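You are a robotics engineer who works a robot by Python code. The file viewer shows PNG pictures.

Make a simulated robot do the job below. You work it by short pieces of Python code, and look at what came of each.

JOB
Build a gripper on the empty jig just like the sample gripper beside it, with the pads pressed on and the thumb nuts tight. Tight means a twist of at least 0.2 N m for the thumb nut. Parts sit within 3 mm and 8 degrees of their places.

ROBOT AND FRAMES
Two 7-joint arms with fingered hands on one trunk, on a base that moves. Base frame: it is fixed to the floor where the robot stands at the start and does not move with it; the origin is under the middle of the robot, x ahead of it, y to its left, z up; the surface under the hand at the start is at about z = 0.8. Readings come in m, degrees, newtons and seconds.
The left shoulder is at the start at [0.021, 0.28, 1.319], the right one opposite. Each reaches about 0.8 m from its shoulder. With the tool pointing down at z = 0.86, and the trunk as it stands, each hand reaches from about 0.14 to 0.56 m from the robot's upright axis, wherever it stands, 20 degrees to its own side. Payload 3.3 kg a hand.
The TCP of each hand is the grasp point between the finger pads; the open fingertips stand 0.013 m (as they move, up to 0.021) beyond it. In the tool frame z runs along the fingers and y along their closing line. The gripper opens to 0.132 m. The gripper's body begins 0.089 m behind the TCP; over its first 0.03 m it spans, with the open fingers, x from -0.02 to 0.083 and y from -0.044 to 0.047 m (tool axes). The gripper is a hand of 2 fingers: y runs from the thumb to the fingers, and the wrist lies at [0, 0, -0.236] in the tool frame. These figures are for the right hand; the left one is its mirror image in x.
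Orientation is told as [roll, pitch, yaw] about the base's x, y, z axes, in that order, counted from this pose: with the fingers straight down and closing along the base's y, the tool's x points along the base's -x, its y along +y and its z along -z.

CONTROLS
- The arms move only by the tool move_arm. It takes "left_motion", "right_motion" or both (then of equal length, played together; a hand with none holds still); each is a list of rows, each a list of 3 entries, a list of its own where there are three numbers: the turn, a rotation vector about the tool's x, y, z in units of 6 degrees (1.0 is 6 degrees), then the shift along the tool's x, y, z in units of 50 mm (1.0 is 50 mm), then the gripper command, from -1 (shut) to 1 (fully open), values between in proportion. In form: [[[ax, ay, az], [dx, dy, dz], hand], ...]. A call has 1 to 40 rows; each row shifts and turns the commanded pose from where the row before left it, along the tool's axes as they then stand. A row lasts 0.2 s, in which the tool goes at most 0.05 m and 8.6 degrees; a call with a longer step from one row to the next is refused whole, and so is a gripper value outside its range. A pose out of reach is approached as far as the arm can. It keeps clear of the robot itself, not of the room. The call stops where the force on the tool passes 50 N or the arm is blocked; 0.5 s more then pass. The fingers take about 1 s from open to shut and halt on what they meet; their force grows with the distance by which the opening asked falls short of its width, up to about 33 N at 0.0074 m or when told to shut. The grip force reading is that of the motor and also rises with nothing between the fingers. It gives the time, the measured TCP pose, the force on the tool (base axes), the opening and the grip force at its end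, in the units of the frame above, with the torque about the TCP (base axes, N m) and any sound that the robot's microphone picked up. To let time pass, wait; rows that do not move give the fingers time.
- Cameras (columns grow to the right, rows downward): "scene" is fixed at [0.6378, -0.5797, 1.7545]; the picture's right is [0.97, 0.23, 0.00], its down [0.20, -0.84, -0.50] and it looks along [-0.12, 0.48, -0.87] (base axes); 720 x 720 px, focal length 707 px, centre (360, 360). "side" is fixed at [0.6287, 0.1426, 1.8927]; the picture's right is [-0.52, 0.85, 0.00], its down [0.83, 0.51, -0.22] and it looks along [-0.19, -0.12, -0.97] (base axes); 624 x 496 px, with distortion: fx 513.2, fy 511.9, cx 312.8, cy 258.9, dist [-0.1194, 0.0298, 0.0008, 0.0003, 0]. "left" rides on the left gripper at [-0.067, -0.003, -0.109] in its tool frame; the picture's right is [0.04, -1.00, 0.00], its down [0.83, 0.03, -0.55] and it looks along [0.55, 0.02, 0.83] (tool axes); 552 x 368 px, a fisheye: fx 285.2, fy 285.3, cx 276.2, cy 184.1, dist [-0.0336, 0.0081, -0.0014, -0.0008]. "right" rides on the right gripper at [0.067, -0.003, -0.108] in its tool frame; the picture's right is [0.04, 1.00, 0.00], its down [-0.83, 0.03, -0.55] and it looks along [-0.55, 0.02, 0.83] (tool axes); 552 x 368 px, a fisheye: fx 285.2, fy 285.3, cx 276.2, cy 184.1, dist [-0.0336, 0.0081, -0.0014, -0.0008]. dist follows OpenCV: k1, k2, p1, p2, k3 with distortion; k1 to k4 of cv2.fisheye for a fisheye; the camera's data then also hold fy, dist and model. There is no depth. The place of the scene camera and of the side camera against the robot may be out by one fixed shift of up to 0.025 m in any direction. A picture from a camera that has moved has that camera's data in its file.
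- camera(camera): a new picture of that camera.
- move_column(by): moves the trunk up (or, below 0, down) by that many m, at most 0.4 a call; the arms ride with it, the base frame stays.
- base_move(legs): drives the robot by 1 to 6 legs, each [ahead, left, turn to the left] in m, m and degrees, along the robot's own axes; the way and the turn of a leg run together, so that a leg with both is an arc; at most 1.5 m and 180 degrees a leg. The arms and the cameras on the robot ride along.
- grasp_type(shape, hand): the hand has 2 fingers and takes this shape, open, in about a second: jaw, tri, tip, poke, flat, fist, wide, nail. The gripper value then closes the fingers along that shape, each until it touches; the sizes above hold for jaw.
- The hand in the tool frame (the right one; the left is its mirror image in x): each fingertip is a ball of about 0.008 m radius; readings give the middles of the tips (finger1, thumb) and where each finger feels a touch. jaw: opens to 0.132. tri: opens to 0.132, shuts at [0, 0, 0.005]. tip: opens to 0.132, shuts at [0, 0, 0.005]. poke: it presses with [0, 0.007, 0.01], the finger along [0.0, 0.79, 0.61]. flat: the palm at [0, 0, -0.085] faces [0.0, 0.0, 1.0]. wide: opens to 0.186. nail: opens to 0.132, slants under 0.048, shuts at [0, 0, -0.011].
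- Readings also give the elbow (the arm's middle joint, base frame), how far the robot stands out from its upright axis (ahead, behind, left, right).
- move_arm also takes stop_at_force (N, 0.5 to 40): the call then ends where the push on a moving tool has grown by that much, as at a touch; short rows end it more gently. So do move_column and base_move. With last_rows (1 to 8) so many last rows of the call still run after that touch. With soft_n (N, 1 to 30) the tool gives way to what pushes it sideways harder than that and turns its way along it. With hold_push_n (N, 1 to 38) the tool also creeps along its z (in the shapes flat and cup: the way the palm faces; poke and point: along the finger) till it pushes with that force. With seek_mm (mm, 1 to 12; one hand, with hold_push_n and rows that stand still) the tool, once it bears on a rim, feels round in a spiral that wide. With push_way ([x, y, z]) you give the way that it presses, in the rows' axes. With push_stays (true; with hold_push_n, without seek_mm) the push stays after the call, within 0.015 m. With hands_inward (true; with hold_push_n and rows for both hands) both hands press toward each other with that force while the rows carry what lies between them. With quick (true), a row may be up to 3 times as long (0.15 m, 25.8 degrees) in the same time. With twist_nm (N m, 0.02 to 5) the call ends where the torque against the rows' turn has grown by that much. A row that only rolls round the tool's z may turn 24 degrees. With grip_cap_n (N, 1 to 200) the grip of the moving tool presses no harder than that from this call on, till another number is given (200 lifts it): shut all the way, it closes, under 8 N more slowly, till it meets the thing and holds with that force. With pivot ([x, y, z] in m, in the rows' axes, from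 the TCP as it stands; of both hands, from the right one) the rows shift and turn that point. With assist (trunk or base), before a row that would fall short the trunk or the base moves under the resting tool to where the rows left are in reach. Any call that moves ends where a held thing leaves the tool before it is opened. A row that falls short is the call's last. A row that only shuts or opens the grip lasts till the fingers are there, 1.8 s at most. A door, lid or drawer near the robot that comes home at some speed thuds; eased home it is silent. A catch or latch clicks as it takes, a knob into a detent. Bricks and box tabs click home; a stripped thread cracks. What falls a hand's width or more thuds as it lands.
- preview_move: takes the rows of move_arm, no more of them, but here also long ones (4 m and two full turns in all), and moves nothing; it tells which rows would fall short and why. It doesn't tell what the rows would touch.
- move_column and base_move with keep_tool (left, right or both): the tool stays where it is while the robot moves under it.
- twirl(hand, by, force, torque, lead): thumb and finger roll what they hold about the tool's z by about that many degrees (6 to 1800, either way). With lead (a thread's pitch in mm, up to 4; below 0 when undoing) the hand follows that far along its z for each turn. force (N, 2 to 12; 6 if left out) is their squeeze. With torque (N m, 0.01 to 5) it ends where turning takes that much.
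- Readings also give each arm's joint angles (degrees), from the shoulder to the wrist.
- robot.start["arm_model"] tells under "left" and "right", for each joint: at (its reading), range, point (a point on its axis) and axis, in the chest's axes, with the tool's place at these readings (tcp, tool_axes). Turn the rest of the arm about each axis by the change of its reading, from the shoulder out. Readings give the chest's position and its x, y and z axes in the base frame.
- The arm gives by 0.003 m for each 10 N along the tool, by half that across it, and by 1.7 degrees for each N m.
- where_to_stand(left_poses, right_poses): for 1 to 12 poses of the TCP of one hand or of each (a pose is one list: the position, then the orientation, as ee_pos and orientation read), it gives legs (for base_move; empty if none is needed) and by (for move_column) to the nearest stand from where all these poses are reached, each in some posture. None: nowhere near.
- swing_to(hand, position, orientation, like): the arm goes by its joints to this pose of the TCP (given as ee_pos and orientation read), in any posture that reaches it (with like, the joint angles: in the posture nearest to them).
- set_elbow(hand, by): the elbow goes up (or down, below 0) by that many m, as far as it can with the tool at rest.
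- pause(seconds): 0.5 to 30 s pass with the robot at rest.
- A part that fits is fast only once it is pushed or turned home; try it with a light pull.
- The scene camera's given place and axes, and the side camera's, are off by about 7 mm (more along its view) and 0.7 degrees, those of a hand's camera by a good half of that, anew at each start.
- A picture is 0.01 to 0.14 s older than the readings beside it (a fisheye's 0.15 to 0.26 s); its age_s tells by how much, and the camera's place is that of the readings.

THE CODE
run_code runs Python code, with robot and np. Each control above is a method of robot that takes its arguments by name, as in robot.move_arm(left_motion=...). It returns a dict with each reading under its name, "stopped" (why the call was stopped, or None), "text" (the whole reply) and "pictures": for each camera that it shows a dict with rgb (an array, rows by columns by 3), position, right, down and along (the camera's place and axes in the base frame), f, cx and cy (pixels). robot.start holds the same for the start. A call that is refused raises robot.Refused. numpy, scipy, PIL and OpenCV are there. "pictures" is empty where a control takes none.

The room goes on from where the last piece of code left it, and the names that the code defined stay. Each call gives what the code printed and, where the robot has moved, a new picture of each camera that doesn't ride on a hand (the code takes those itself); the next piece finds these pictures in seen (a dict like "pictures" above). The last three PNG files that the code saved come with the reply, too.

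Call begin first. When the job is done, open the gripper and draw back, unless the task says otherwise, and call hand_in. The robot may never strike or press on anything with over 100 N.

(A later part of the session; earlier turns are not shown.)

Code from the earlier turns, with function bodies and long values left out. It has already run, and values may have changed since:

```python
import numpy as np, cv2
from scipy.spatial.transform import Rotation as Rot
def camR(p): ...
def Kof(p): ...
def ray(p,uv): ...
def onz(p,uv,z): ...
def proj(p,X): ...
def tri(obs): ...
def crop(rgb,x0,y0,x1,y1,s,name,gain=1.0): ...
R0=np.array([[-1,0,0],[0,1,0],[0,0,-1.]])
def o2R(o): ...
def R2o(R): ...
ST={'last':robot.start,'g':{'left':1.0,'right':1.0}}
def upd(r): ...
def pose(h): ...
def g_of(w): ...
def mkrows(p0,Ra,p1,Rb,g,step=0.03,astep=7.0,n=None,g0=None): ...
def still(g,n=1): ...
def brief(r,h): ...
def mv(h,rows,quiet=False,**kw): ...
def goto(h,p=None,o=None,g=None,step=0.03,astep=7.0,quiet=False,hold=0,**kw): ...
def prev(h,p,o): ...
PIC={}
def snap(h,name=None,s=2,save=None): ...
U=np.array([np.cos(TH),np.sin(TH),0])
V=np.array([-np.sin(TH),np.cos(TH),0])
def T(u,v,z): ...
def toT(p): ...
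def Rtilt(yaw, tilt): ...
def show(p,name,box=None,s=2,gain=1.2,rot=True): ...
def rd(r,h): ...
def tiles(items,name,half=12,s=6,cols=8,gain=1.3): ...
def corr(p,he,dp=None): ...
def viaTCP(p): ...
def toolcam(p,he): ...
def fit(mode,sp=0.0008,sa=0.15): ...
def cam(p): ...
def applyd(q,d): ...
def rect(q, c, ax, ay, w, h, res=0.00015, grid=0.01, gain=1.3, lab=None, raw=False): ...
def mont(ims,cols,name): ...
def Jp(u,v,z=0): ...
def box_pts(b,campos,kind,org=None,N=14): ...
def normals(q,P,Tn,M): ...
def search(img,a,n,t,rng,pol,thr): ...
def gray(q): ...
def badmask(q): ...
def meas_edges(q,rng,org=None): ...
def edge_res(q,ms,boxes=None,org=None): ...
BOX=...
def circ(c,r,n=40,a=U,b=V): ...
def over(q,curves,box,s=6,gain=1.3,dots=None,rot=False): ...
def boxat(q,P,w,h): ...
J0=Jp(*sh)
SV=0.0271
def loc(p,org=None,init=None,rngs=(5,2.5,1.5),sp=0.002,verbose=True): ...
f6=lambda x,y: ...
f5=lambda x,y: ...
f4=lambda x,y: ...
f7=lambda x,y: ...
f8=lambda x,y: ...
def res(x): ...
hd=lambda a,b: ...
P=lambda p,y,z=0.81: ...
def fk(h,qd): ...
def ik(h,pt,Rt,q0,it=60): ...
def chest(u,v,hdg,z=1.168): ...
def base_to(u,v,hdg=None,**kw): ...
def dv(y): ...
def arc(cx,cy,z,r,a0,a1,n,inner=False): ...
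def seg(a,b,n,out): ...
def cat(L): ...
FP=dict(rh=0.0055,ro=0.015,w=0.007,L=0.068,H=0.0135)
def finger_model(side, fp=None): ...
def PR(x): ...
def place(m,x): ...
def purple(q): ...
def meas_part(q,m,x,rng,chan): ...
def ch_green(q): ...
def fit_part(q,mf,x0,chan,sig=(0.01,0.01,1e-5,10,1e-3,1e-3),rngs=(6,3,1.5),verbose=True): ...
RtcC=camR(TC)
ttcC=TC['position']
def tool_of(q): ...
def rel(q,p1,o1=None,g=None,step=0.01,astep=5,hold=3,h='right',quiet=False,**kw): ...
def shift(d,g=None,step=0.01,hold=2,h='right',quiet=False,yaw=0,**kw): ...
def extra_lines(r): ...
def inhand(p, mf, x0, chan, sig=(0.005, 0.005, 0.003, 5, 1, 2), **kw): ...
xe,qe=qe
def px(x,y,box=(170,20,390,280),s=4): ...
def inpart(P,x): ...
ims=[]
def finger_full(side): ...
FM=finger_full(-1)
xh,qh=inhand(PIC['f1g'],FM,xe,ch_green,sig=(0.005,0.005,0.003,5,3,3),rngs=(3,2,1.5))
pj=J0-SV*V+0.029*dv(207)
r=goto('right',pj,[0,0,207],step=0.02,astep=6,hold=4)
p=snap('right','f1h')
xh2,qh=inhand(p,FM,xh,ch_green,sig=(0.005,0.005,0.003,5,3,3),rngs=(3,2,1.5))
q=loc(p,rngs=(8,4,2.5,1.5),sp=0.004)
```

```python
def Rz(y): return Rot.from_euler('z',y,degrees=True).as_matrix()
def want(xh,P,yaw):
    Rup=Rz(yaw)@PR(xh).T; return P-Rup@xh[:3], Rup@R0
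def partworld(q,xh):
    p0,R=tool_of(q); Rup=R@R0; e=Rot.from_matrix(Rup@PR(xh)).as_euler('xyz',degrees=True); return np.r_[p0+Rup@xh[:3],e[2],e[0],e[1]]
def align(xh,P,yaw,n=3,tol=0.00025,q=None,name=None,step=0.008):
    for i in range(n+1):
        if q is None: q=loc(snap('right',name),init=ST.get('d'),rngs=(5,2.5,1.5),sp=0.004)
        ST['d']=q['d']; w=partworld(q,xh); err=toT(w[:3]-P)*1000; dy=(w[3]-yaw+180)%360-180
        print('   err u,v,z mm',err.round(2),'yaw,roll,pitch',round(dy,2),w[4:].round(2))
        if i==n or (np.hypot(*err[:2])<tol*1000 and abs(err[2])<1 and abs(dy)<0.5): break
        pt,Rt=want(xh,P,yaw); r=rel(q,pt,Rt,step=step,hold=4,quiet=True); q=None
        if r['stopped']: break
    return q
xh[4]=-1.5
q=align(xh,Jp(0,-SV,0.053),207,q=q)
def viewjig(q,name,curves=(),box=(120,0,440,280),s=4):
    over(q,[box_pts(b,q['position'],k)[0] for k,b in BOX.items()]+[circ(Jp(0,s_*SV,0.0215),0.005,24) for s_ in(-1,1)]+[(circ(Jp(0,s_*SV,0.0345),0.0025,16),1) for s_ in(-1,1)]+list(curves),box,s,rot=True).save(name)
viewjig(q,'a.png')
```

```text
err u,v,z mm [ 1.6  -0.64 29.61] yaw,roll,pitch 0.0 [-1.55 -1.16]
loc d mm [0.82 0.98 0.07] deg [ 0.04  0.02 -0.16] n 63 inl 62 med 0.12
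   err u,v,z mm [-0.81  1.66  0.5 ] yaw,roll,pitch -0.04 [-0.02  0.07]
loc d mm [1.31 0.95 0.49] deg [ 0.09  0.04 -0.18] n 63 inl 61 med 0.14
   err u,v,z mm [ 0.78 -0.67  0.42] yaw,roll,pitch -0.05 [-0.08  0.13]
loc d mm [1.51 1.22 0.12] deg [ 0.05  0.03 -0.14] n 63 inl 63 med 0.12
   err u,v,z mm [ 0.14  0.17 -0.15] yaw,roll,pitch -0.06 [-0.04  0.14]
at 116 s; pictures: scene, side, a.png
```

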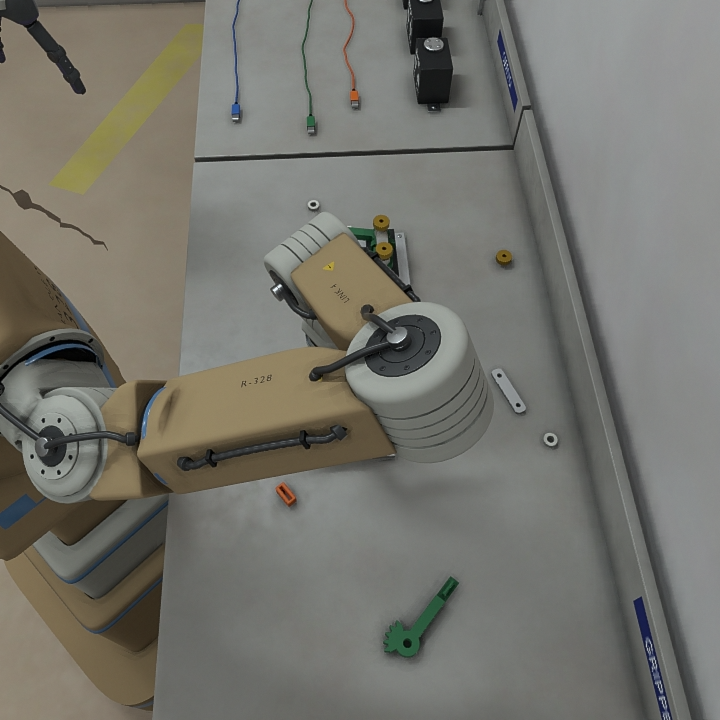

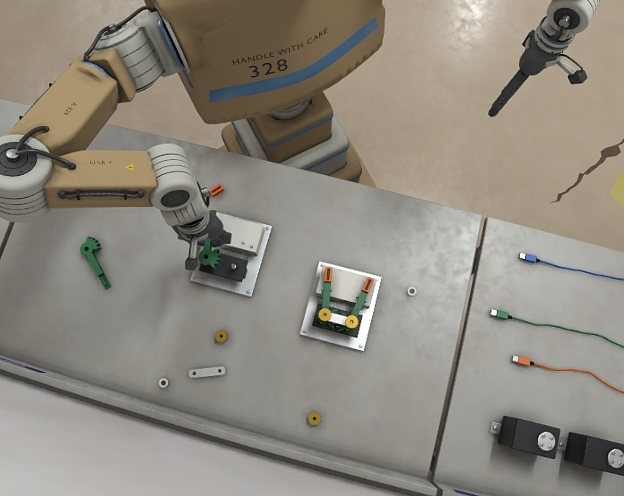

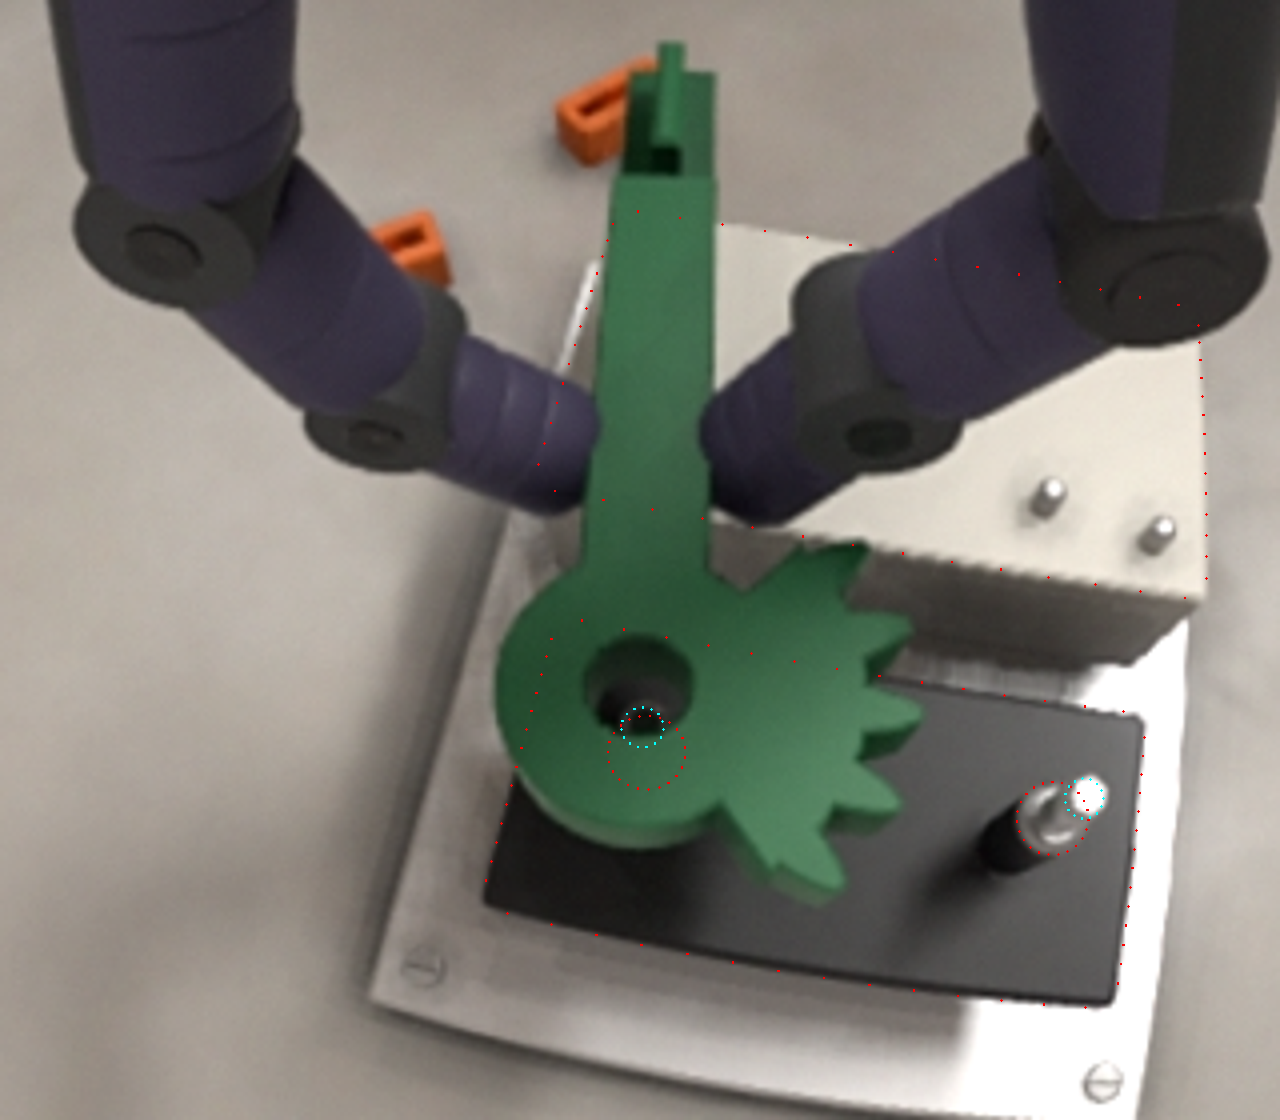

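```python
r=shift([0,0,-0.0155],step=0.002,hold=3,stop_at_force=2.5)
q=align(xh,Jp(0,-SV,0.037),207,tol=0.0002)
w=partworld(q,xh)
mont([over(q,[(circ(Jp(0,-SV,0.0345),0.0025,16),1),place(FM,w)[0]],boxat(q,w[:3],80,80),8,gain=1.8,rot=True),over(q,[],boxat(q,w[:3],80,80),8,gain=1.8,rot=True)],2,'a.png')
```

```text
right t 118.0 pos [0.507, -0.1715, 0.8833] ori [1.6, 1.2, -152.9] F [0.5, -0.1, 0.3] T [0.01, -0.01, 0.02] open 0.0098 gf 17.6 stopped: None
loc d mm [ 1.31  0.33 -0.12] deg [ 0.08  0.02 -0.18] n 71 inl 63 med 0.14
   err u,v,z mm [-0.76  0.93  0.33] yaw,roll,pitch -0.07 [-0.07  0.09]
loc d mm [0.92 0.4  0.75] deg [ 0.09  0.04 -0.25] n 70 inl 62 med 0.15
   err u,v,z mm [-0.39 -0.29 -0.08] yaw,roll,pitch -0.12 [-0.19 -0.37]
loc d mm [1.7  0.31 0.58] deg [ 0.23  0.06 -0.17] n 67 inl 61 med 0.13
   err u,v,z mm [0.06 0.07 0.49] yaw,roll,pitch -0.07 [-0.2   0.07]
at 120 s; pictures: scene, side, a.png
```

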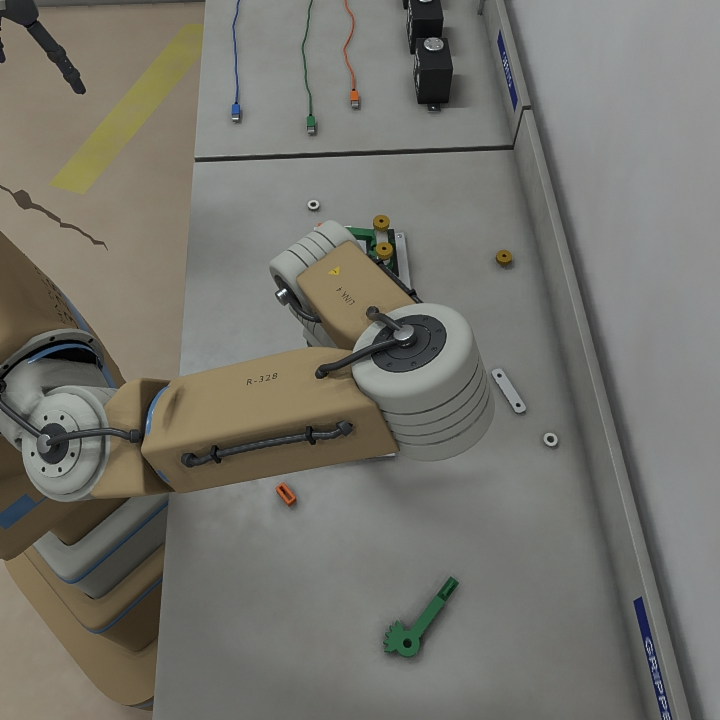

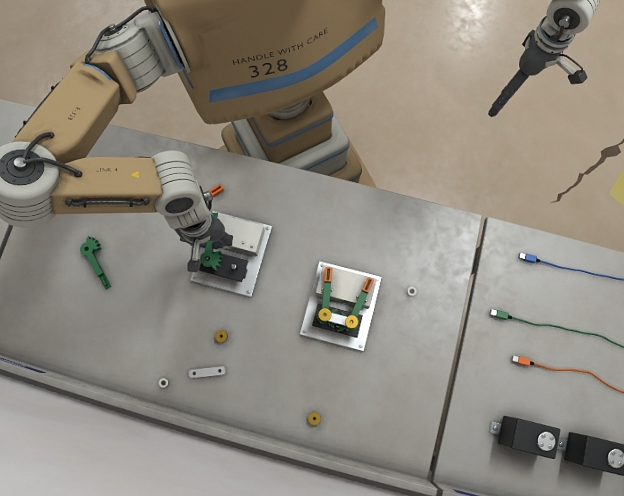

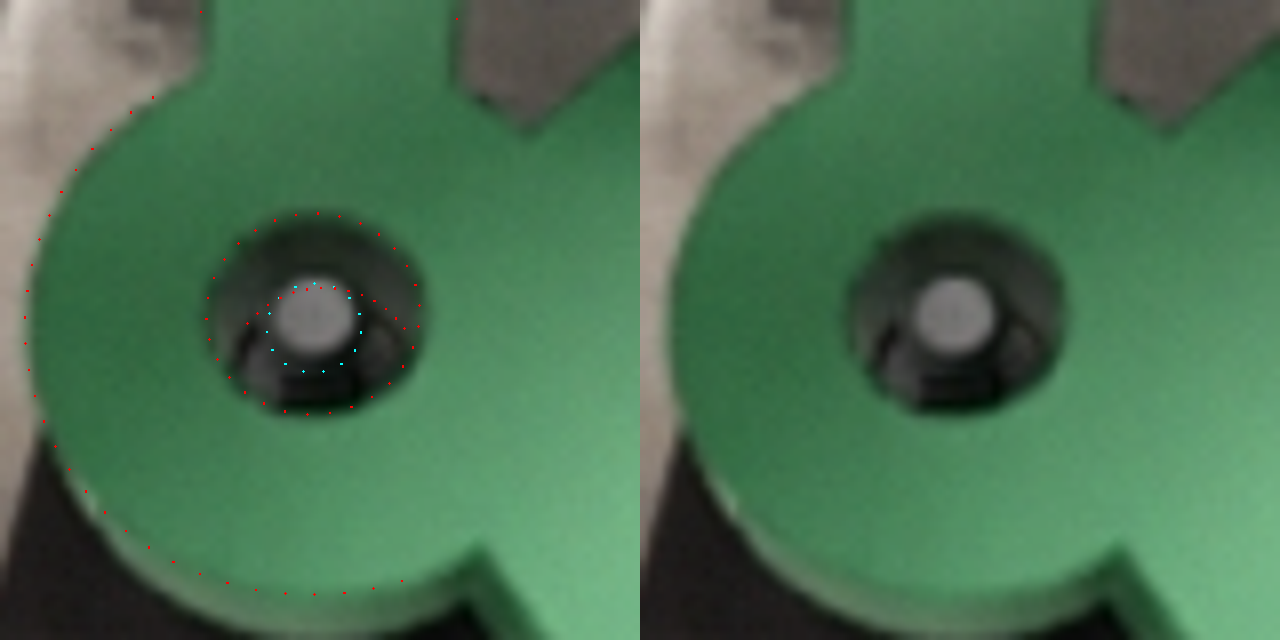

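```python
def down_to(xh,P,yaw,q,dz=0.006,force=2.5,step=0.001):
    # steps down toward P, re-centring at each step; ends at a touch
    while True:
        w=partworld(q,xh); z=max(P[2],w[2]-dz); Pt=np.r_[P[:2],z]
        p0,R=tool_of(q); r=rel(q,p0+(Pt-w[:3]),None,step=step,hold=3,quiet=True,stop_at_force=force)
        if r['stopped']: r=upd(robot.pause(seconds=0.6)); st=True
        else: st=False
        q=loc(snap('right'),init=ST.get('d'),rngs=(5,2.5,1.5),sp=0.004,verbose=False); ST['d']=q['d']; w=partworld(q,xh)
        print('   at',(toT(w[:3]-P)*1000).round(2),'yaw',round((w[3]-yaw+180)%360-180,2),'F',toT(r.get('right_mean force',r['right_ft_force'])).round(1),'T',r['right_wrist_torque'])
        if st or z<=P[2]+1e-6: return q,st
q,st=down_to(xh,Jp(0,-SV,0.012),207,q,dz=0.005)
x2,_=inhand(q,FM,xh,ch_green,sig=(0.005,0.005,0.003,5,3,3),rngs=(3,2,1.5))
viewjig(q,'a.png',[(place(FM,partworld(q,xh))[0],2)])
```

```text
at [-0.07 -0.13 21.46] yaw -0.01 F [ 0.   0.3 -0. ] T [0.0, -0.01, 0.0]
right t 123.4 pos [0.5082, -0.1726, 0.8779] ori [1.5, 1.2, -152.9] F [-1.8, -0.3, 1.6] T [0.01, -0.01, 0.03] open 0.0097 gf 17.8 stopped: stopped in row 3 (right hand): the force on the tool changed by as much as was asked; the commanded pose now lies on the row's line, as far along as the tool got
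   at [-0.05 -0.36 20.24] yaw -0.03 F [-2.3 -0.   1.5] T [0.04, -0.02, 0.02]
part [-28.12   0.16  -1.29] [ 0.49 -0.46  1.79] n 103 of 150 med 0.2
at 124 s; pictures: scene, side, a.png
```

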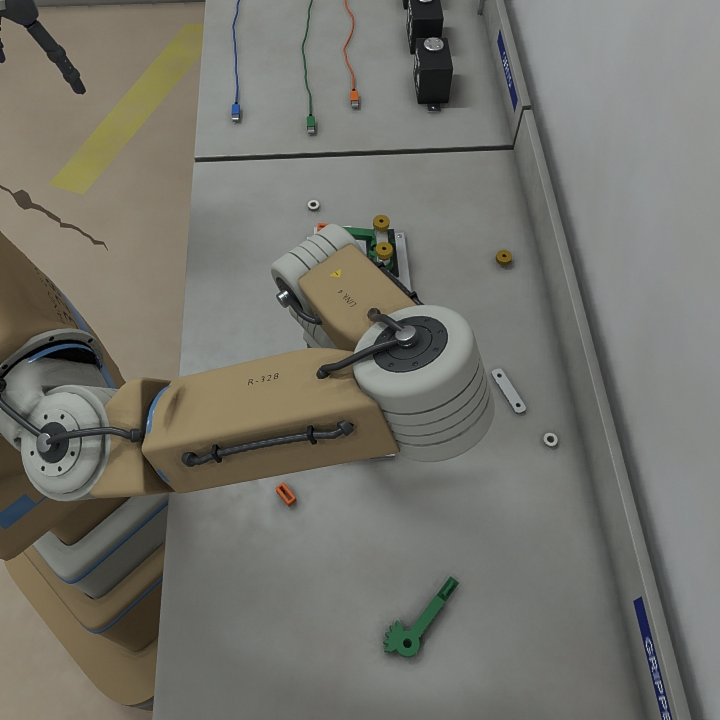

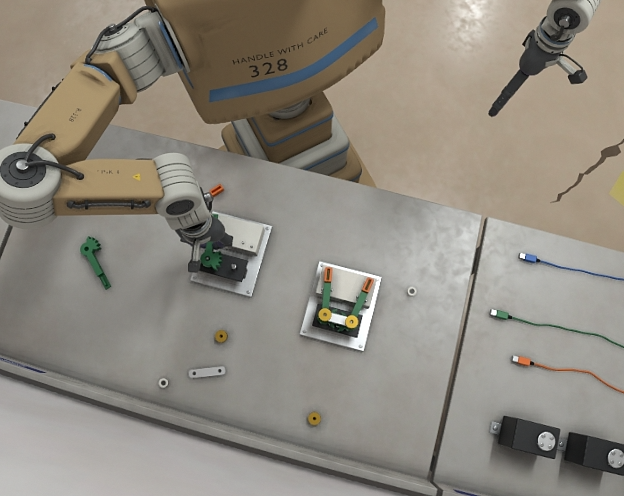

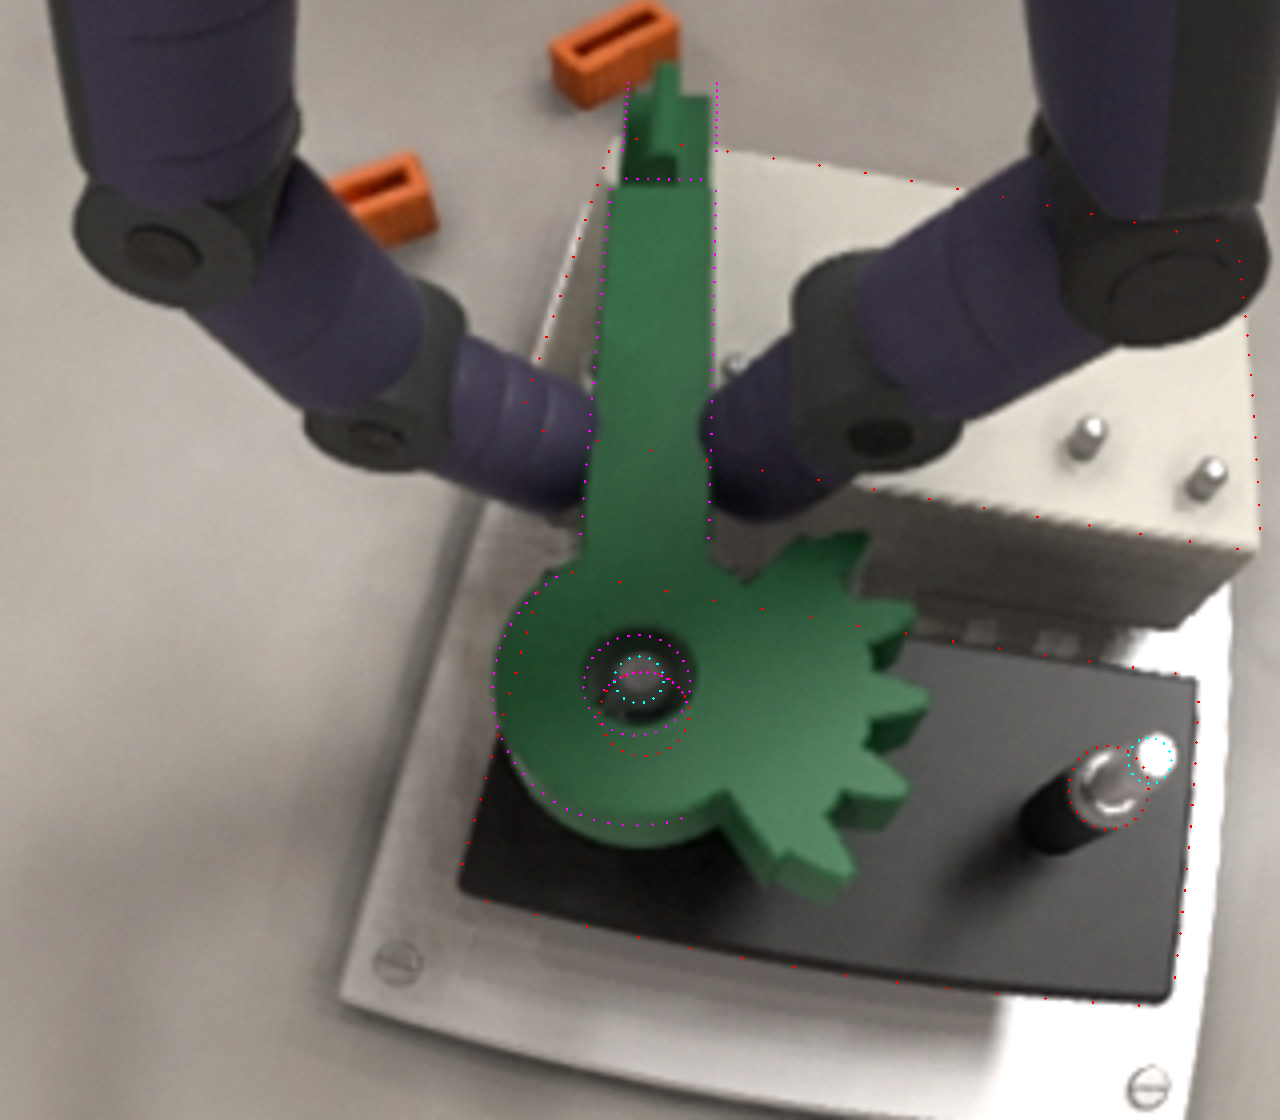

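```python
shift([0,0,0.003]-0.0003*U,step=0.001,hold=4)
p=snap('right','f1i')
x0=xh.copy(); x0[5]=4; x0[2]+=0.002; x0[0]+=0.0007
x2,q_=inhand(p,FM,x0,ch_green,sig=(0.005,0.005,0.003,5,3,5),rngs=(4,3,2,1.5))
# pivot-only model: the part turns about the line between the fingertips
def pivot(xh,a,c=np.array([0,0,-0.0048])):
    R=Rot.from_euler('y',a,degrees=True).as_matrix(); e=Rot.from_matrix(R@PR(xh)).as_euler('xyz',degrees=True); return np.r_[c+R@(xh[:3]-c),e[2],e[0],e[1]]
for a in (3,4,5,6): print(a,pivot(xh,a)*[1000,1000,1000,1,1,1])
over(q_,[place(FM,x2)[0],(place(FM,pivot(xh,5))[0],1)],(190,20,370,280),5,rot=True).save('a.png')
```

```text
right t 125.7 pos [0.5079, -0.1732, 0.8824] ori [1.5, 1.2, -152.8] F [-0.1, -0.5, 0.1] T [0.0, 0.01, -0.02] open 0.0096 gf 17.9 stopped: None
part [-28.86   0.3   -2.49] [ 0.   -0.93 -1.52] n 74 of 150 med 0.16
3 [-28.6557   0.4871  -1.0147   0.0265  -1.4986   1.8167]
4 [-28.5853   0.4871  -0.5152   0.0265  -1.4982   2.8167]
5 [-28.5062   0.4871  -0.0169   0.0265  -1.4977   3.8167]
6 [-28.4183   0.4871   0.4798   0.0266  -1.4972   4.8167]
at 126 s; pictures: scene, side, a.png
```

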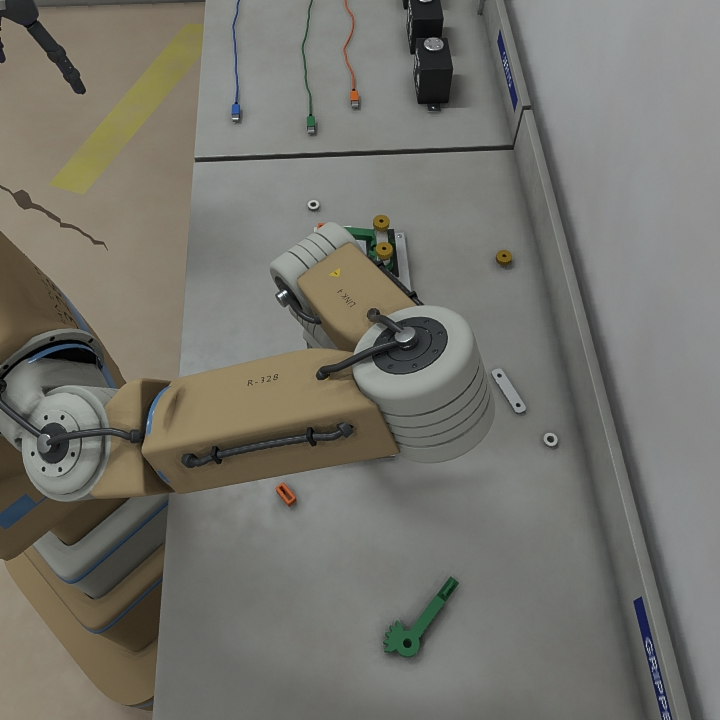

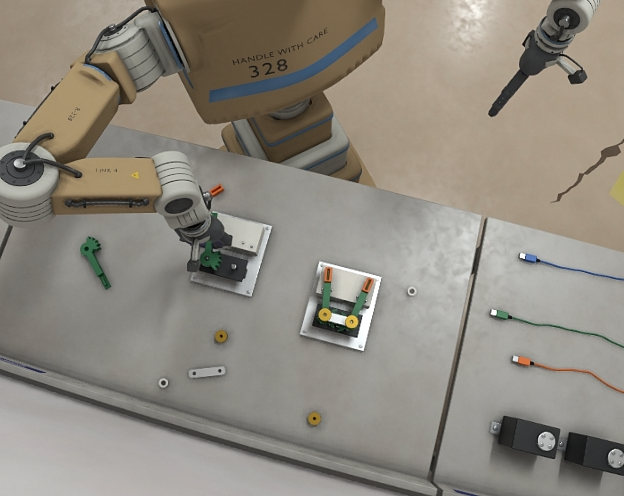

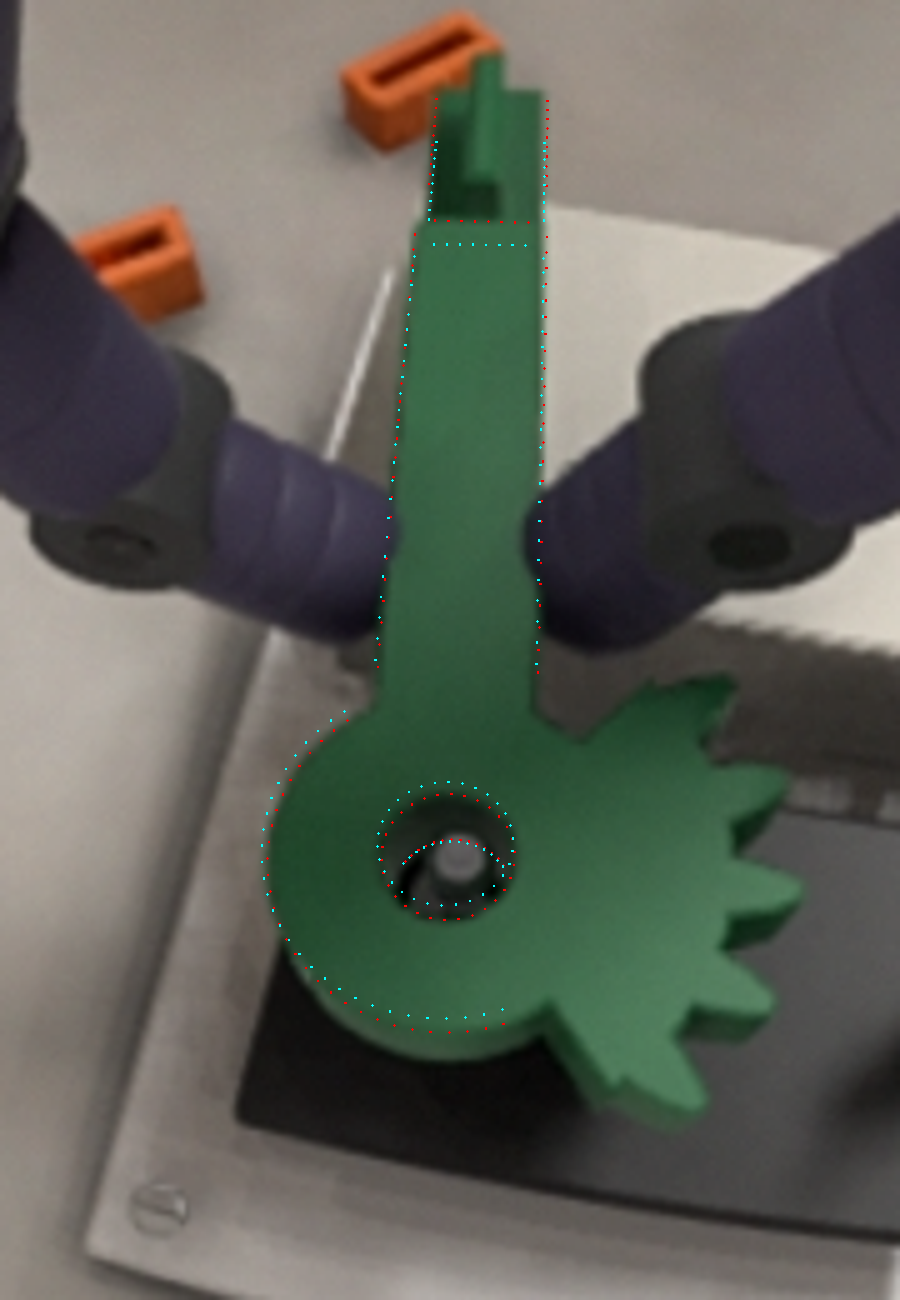

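```python
shift([0,0,0.002],step=0.001,hold=1,quiet=True); shift([0,0,-0.003],step=0.001,hold=3,quiet=True)
off=-0.0006*U
q=align(xh,Jp(0,-SV,0.036)+off,207,tol=0.0002)
q,st=down_to(xh,Jp(0,-SV,0.012)+off,207,q,dz=0.004)
x2,_=inhand(q,FM,xh,ch_green,sig=(0.005,0.005,0.003,5,3,3),rngs=(3,2,1.5))
viewjig(q,'a.png',[(place(FM,partworld(q,xh))[0],2)])
```

```text
loc d mm [1.45 0.45 0.04] deg [ 0.08  0.11 -0.16] n 65 inl 57 med 0.15
   err u,v,z mm [ 0.39 -1.38 -1.84] yaw,roll,pitch -0.04 [-0.04  0.07]
loc d mm [ 1.43  0.15 -0.45] deg [ 0.07  0.04 -0.18] n 69 inl 61 med 0.15
   err u,v,z mm [ 0.31 -0.1   0.28] yaw,roll,pitch 0.41 [ 0.48 -0.05]
loc d mm [1.73 0.32 0.53] deg [ 0.11  0.07 -0.14] n 70 inl 62 med 0.14
   err u,v,z mm [-0.11  0.63 -0.15] yaw,roll,pitch -0.03 [-0.01 -0.01]
loc d mm [1.56 0.61 0.47] deg [ 0.13  0.04 -0.21] n 70 inl 62 med 0.15
   err u,v,z mm [-0.53 -0.52  0.51] yaw,roll,pitch -0.09 [-0.   -0.04]
right t 132.9 pos [0.5079, -0.1714, 0.8782] ori [1.7, 1.1, -152.9] F [-1.8, -0.8, 0.8] T [-0.01, 0.02, 0.01] open 0.0097 gf 17.1 stopped: stopped in row 7 (right hand): the force on the tool changed by as much as was asked; the commanded pose now lies on the row's line, as far along as the tool got
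   at [ 0.52  0.63 20.59] yaw -0.0 F [-2.7 -0.7  1.1] T [0.01, 0.02, 0.02]
part [-28.25   0.44  -1.53] [-0.04 -0.59  0.92] n 104 of 150 med 0.26
at 134 s; pictures: scene, side, a.png
```

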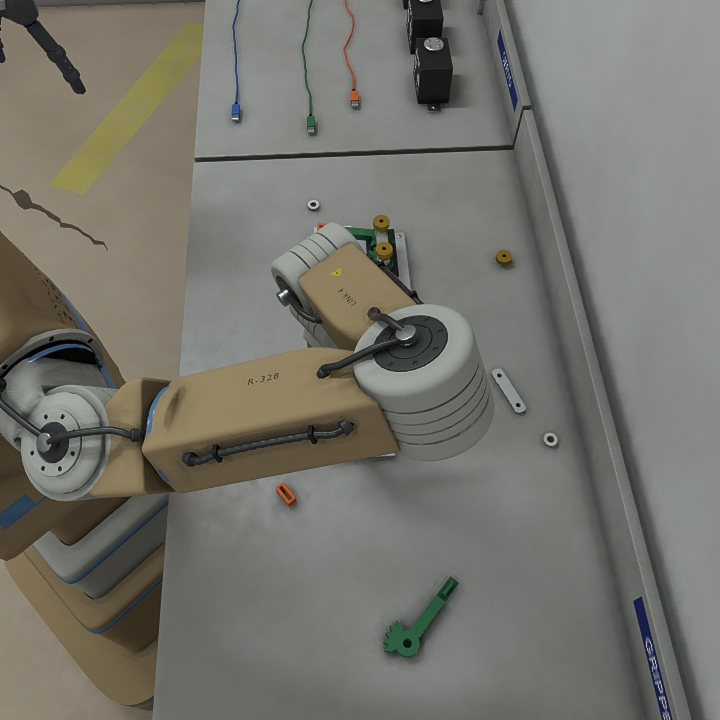

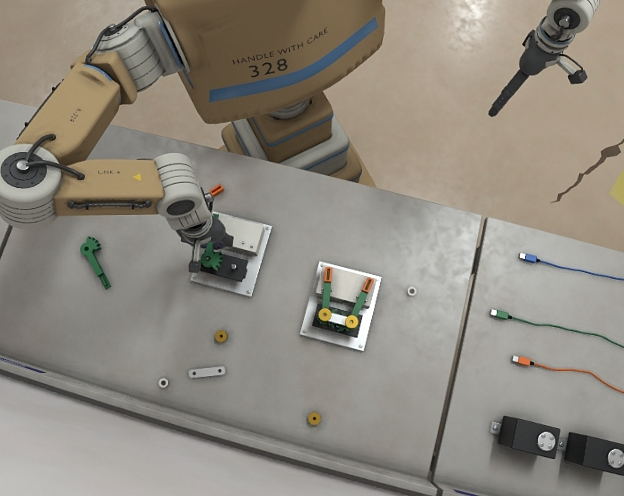

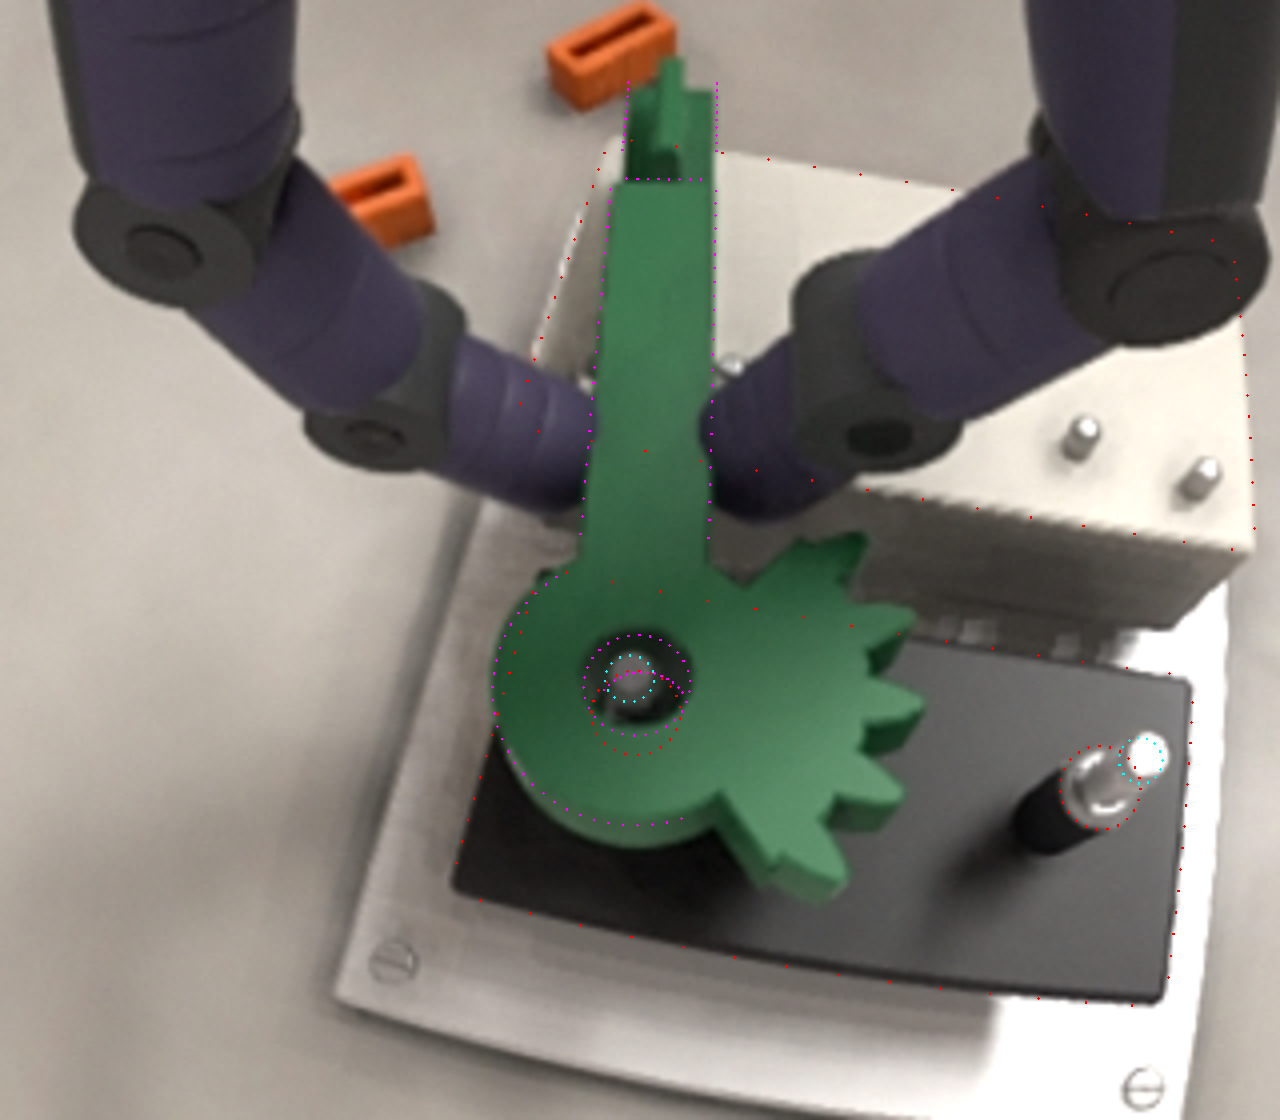

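```python
def meanF(t=0.6):
    r=upd(robot.pause(seconds=t)); return np.array(r['right_mean force']),r
def where(xh,P,yaw):
    q=loc(snap('right'),init=ST.get('d'),rngs=(5,2.5,1.5),sp=0.004,verbose=False); ST['d']=q['d']; w=partworld(q,xh)
    return q,toT(w[:3]-P)*1000,(w[3]-yaw+180)%360-180
P=Jp(0,-SV,0.013)
F=np.array(ST['last']['right_mean force'])
for i in range(4):
    d=np.r_[np.clip(F[:2]*0.00022,-0.0007,0.0007),0]
    r=shift(d,hold=3,quiet=True); F,r=meanF(); q,e,dy=where(xh,P,207); print(toT(d*1000).round(2),'->',e.round(2),'F',toT(F).round(1))
    if np.linalg.norm(F)<0.8: break
viewjig(q,'a.png',[(place(FM,partworld(q,xh))[0],2)])
```

```text
[-0.58 -0.16  0.  ] -> [-0.23 -0.28 19.73] F [-0.4  0.9  0.2]
[-0.08  0.21  0.  ] -> [-0.03  0.44 19.84] F [-1.8 -0.5  1.2]
[-0.4  -0.12  0.  ] -> [-0.51  0.31 18.94] F [-0.7 -0.4  1. ]
[-0.15 -0.09  0.  ] -> [-0.89  0.1  18.7 ] F [0.3 0.2 0. ]
at 140 s; pictures: scene, side, a.png
```

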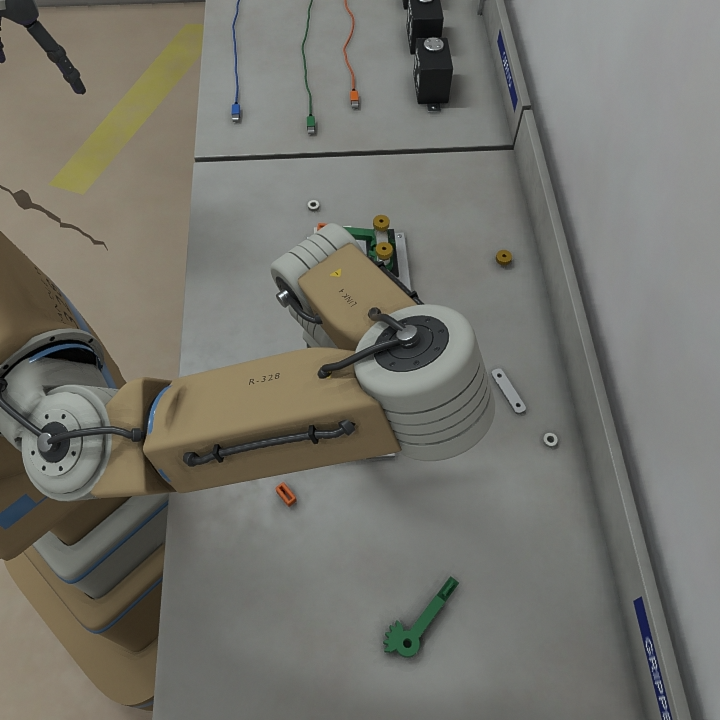

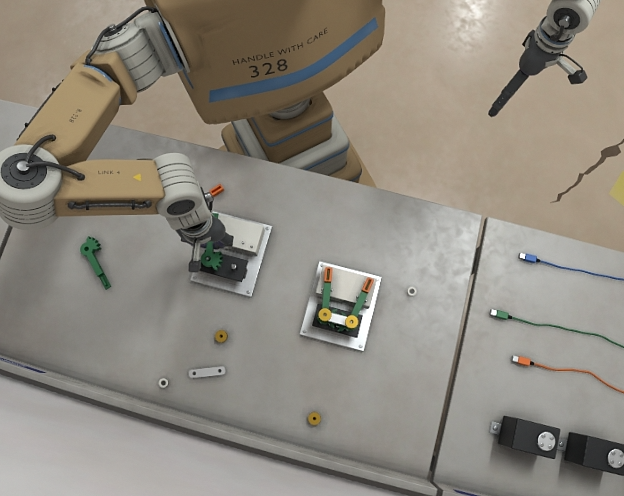

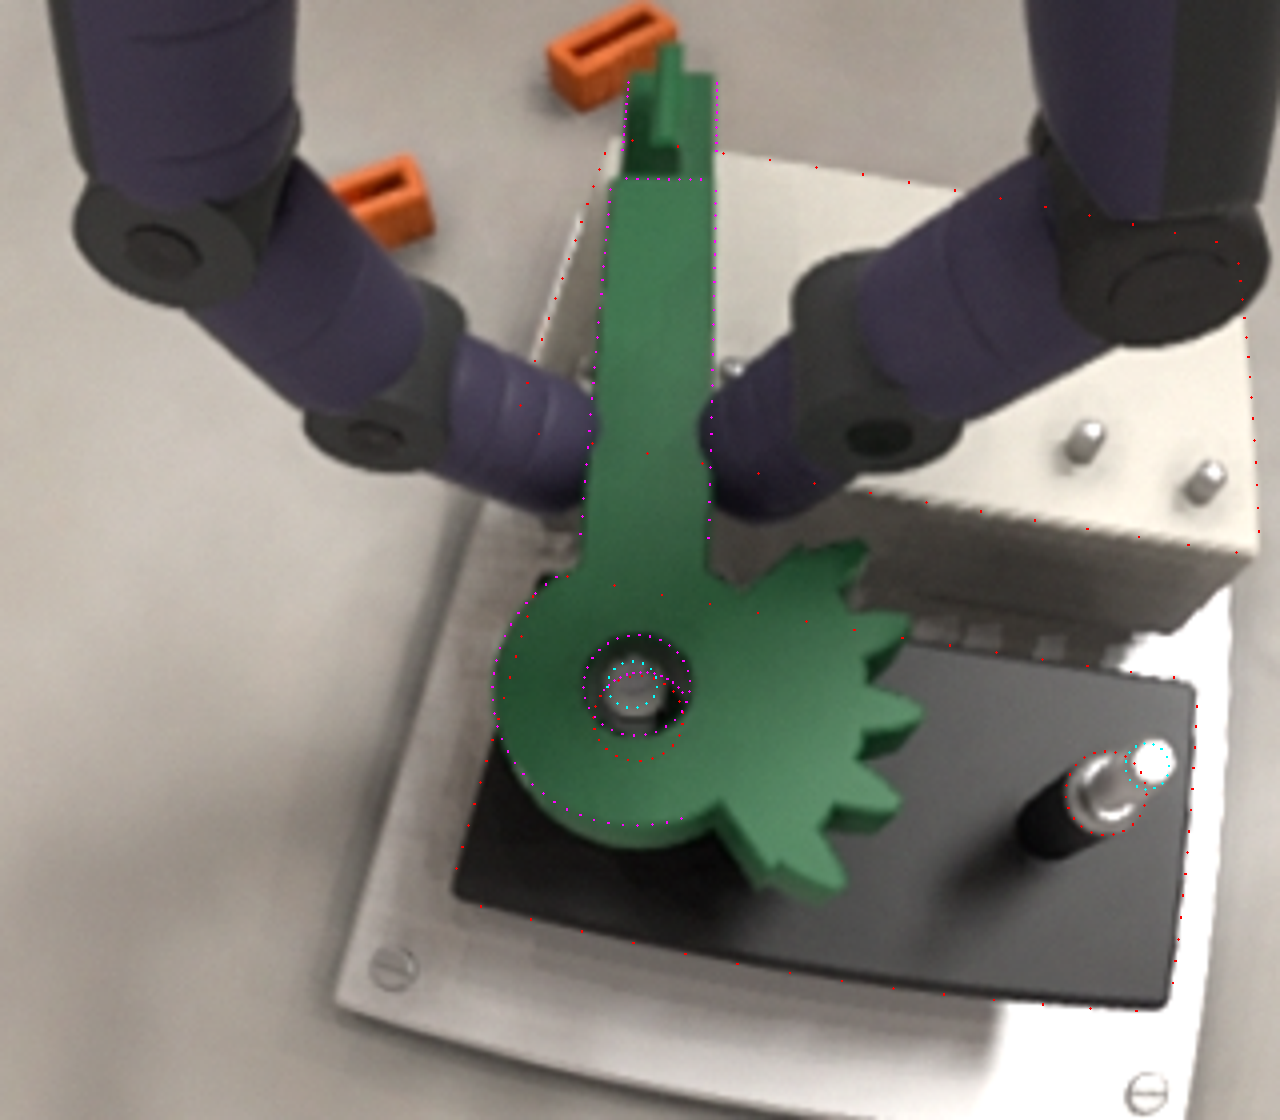

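```python
def feel_down(xh,P,yaw,n=20,dz=0.002,zend=0.0,fz=1.2,k=0.00015,force=3.0):
    F=np.zeros(3); q,e,dy=where(xh,P,yaw); blocked=0
    for i in range(n):
        lat=np.clip(F[:2]*k,-0.0005,0.0005) if np.hypot(*F[:2])>0.5 else np.zeros(2)
        z=0 if F[2]>fz else -min(dz,max(0.0005,(e[2]-zend)/1000))
        r=shift(np.r_[lat,z],step=0.001,hold=2,quiet=True,stop_at_force=force); F,r=meanF(0.5); q,e,dy=where(xh,P,yaw)
        print('  ',e.round(2),round(dy,2),'F',toT(F).round(1),'T',r['right_wrist_torque'])
        blocked=blocked+1 if F[2]>fz else 0
        if e[2]<=zend+0.3 or blocked>=3 or (F[2]>fz and e[2]<zend+1.5): break
    return q,e,F
q,e,F=feel_down(xh,P,207,n=16,zend=-0.5)
viewjig(q,'a.png',[(place(FM,partworld(q,xh))[0],2)])
```

```text
[-1.14 -0.09 17.38] -0.01 F [ 0.7  0.5 -0.4] T [-0.01, -0.02, -0.02]
   [-1.02  0.33 14.25] -0.05 F [ 0.3 -0.1 -0.7] T [0.01, 0.0, 0.01]
   [-1.12  0.15 13.01] -0.08 F [ 0.9  0.  -0.1] T [0.03, -0.02, -0.01]
   [-0.22  0.59 11.24] 0.02 F [-0.8 -0.3  0.6] T [-0.02, 0.02, -0.06]
   [-0.96 -0.54  9.25] -0.0 F [ 1.5  0.8 -0.2] T [0.0, 0.01, 0.03]
   [-0.92 -0.23  6.57] 0.06 F [1.9 0.6 0.5] T [0.0, 0.0, 0.03]
   [-0.34  0.09  6.02] 0.04 F [-0.3 -0.4  0.1] T [0.0, 0.02, 0.02]
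   [-0.49 -0.34  3.22] 0.02 F [-0.   0.3 -0.1] T [0.0, 0.0, -0.01]
   [-0.2   0.29  0.79] 0.02 F [-0.6 -0.4  0.1] T [0.0, -0.01, -0.02]
   [-0.07  0.03 -0.71] 0.04 F [-0.4  0.3  0.8] T [-0.04, 0.02, -0.02]
at 156 s; pictures: scene, side, a.png
```

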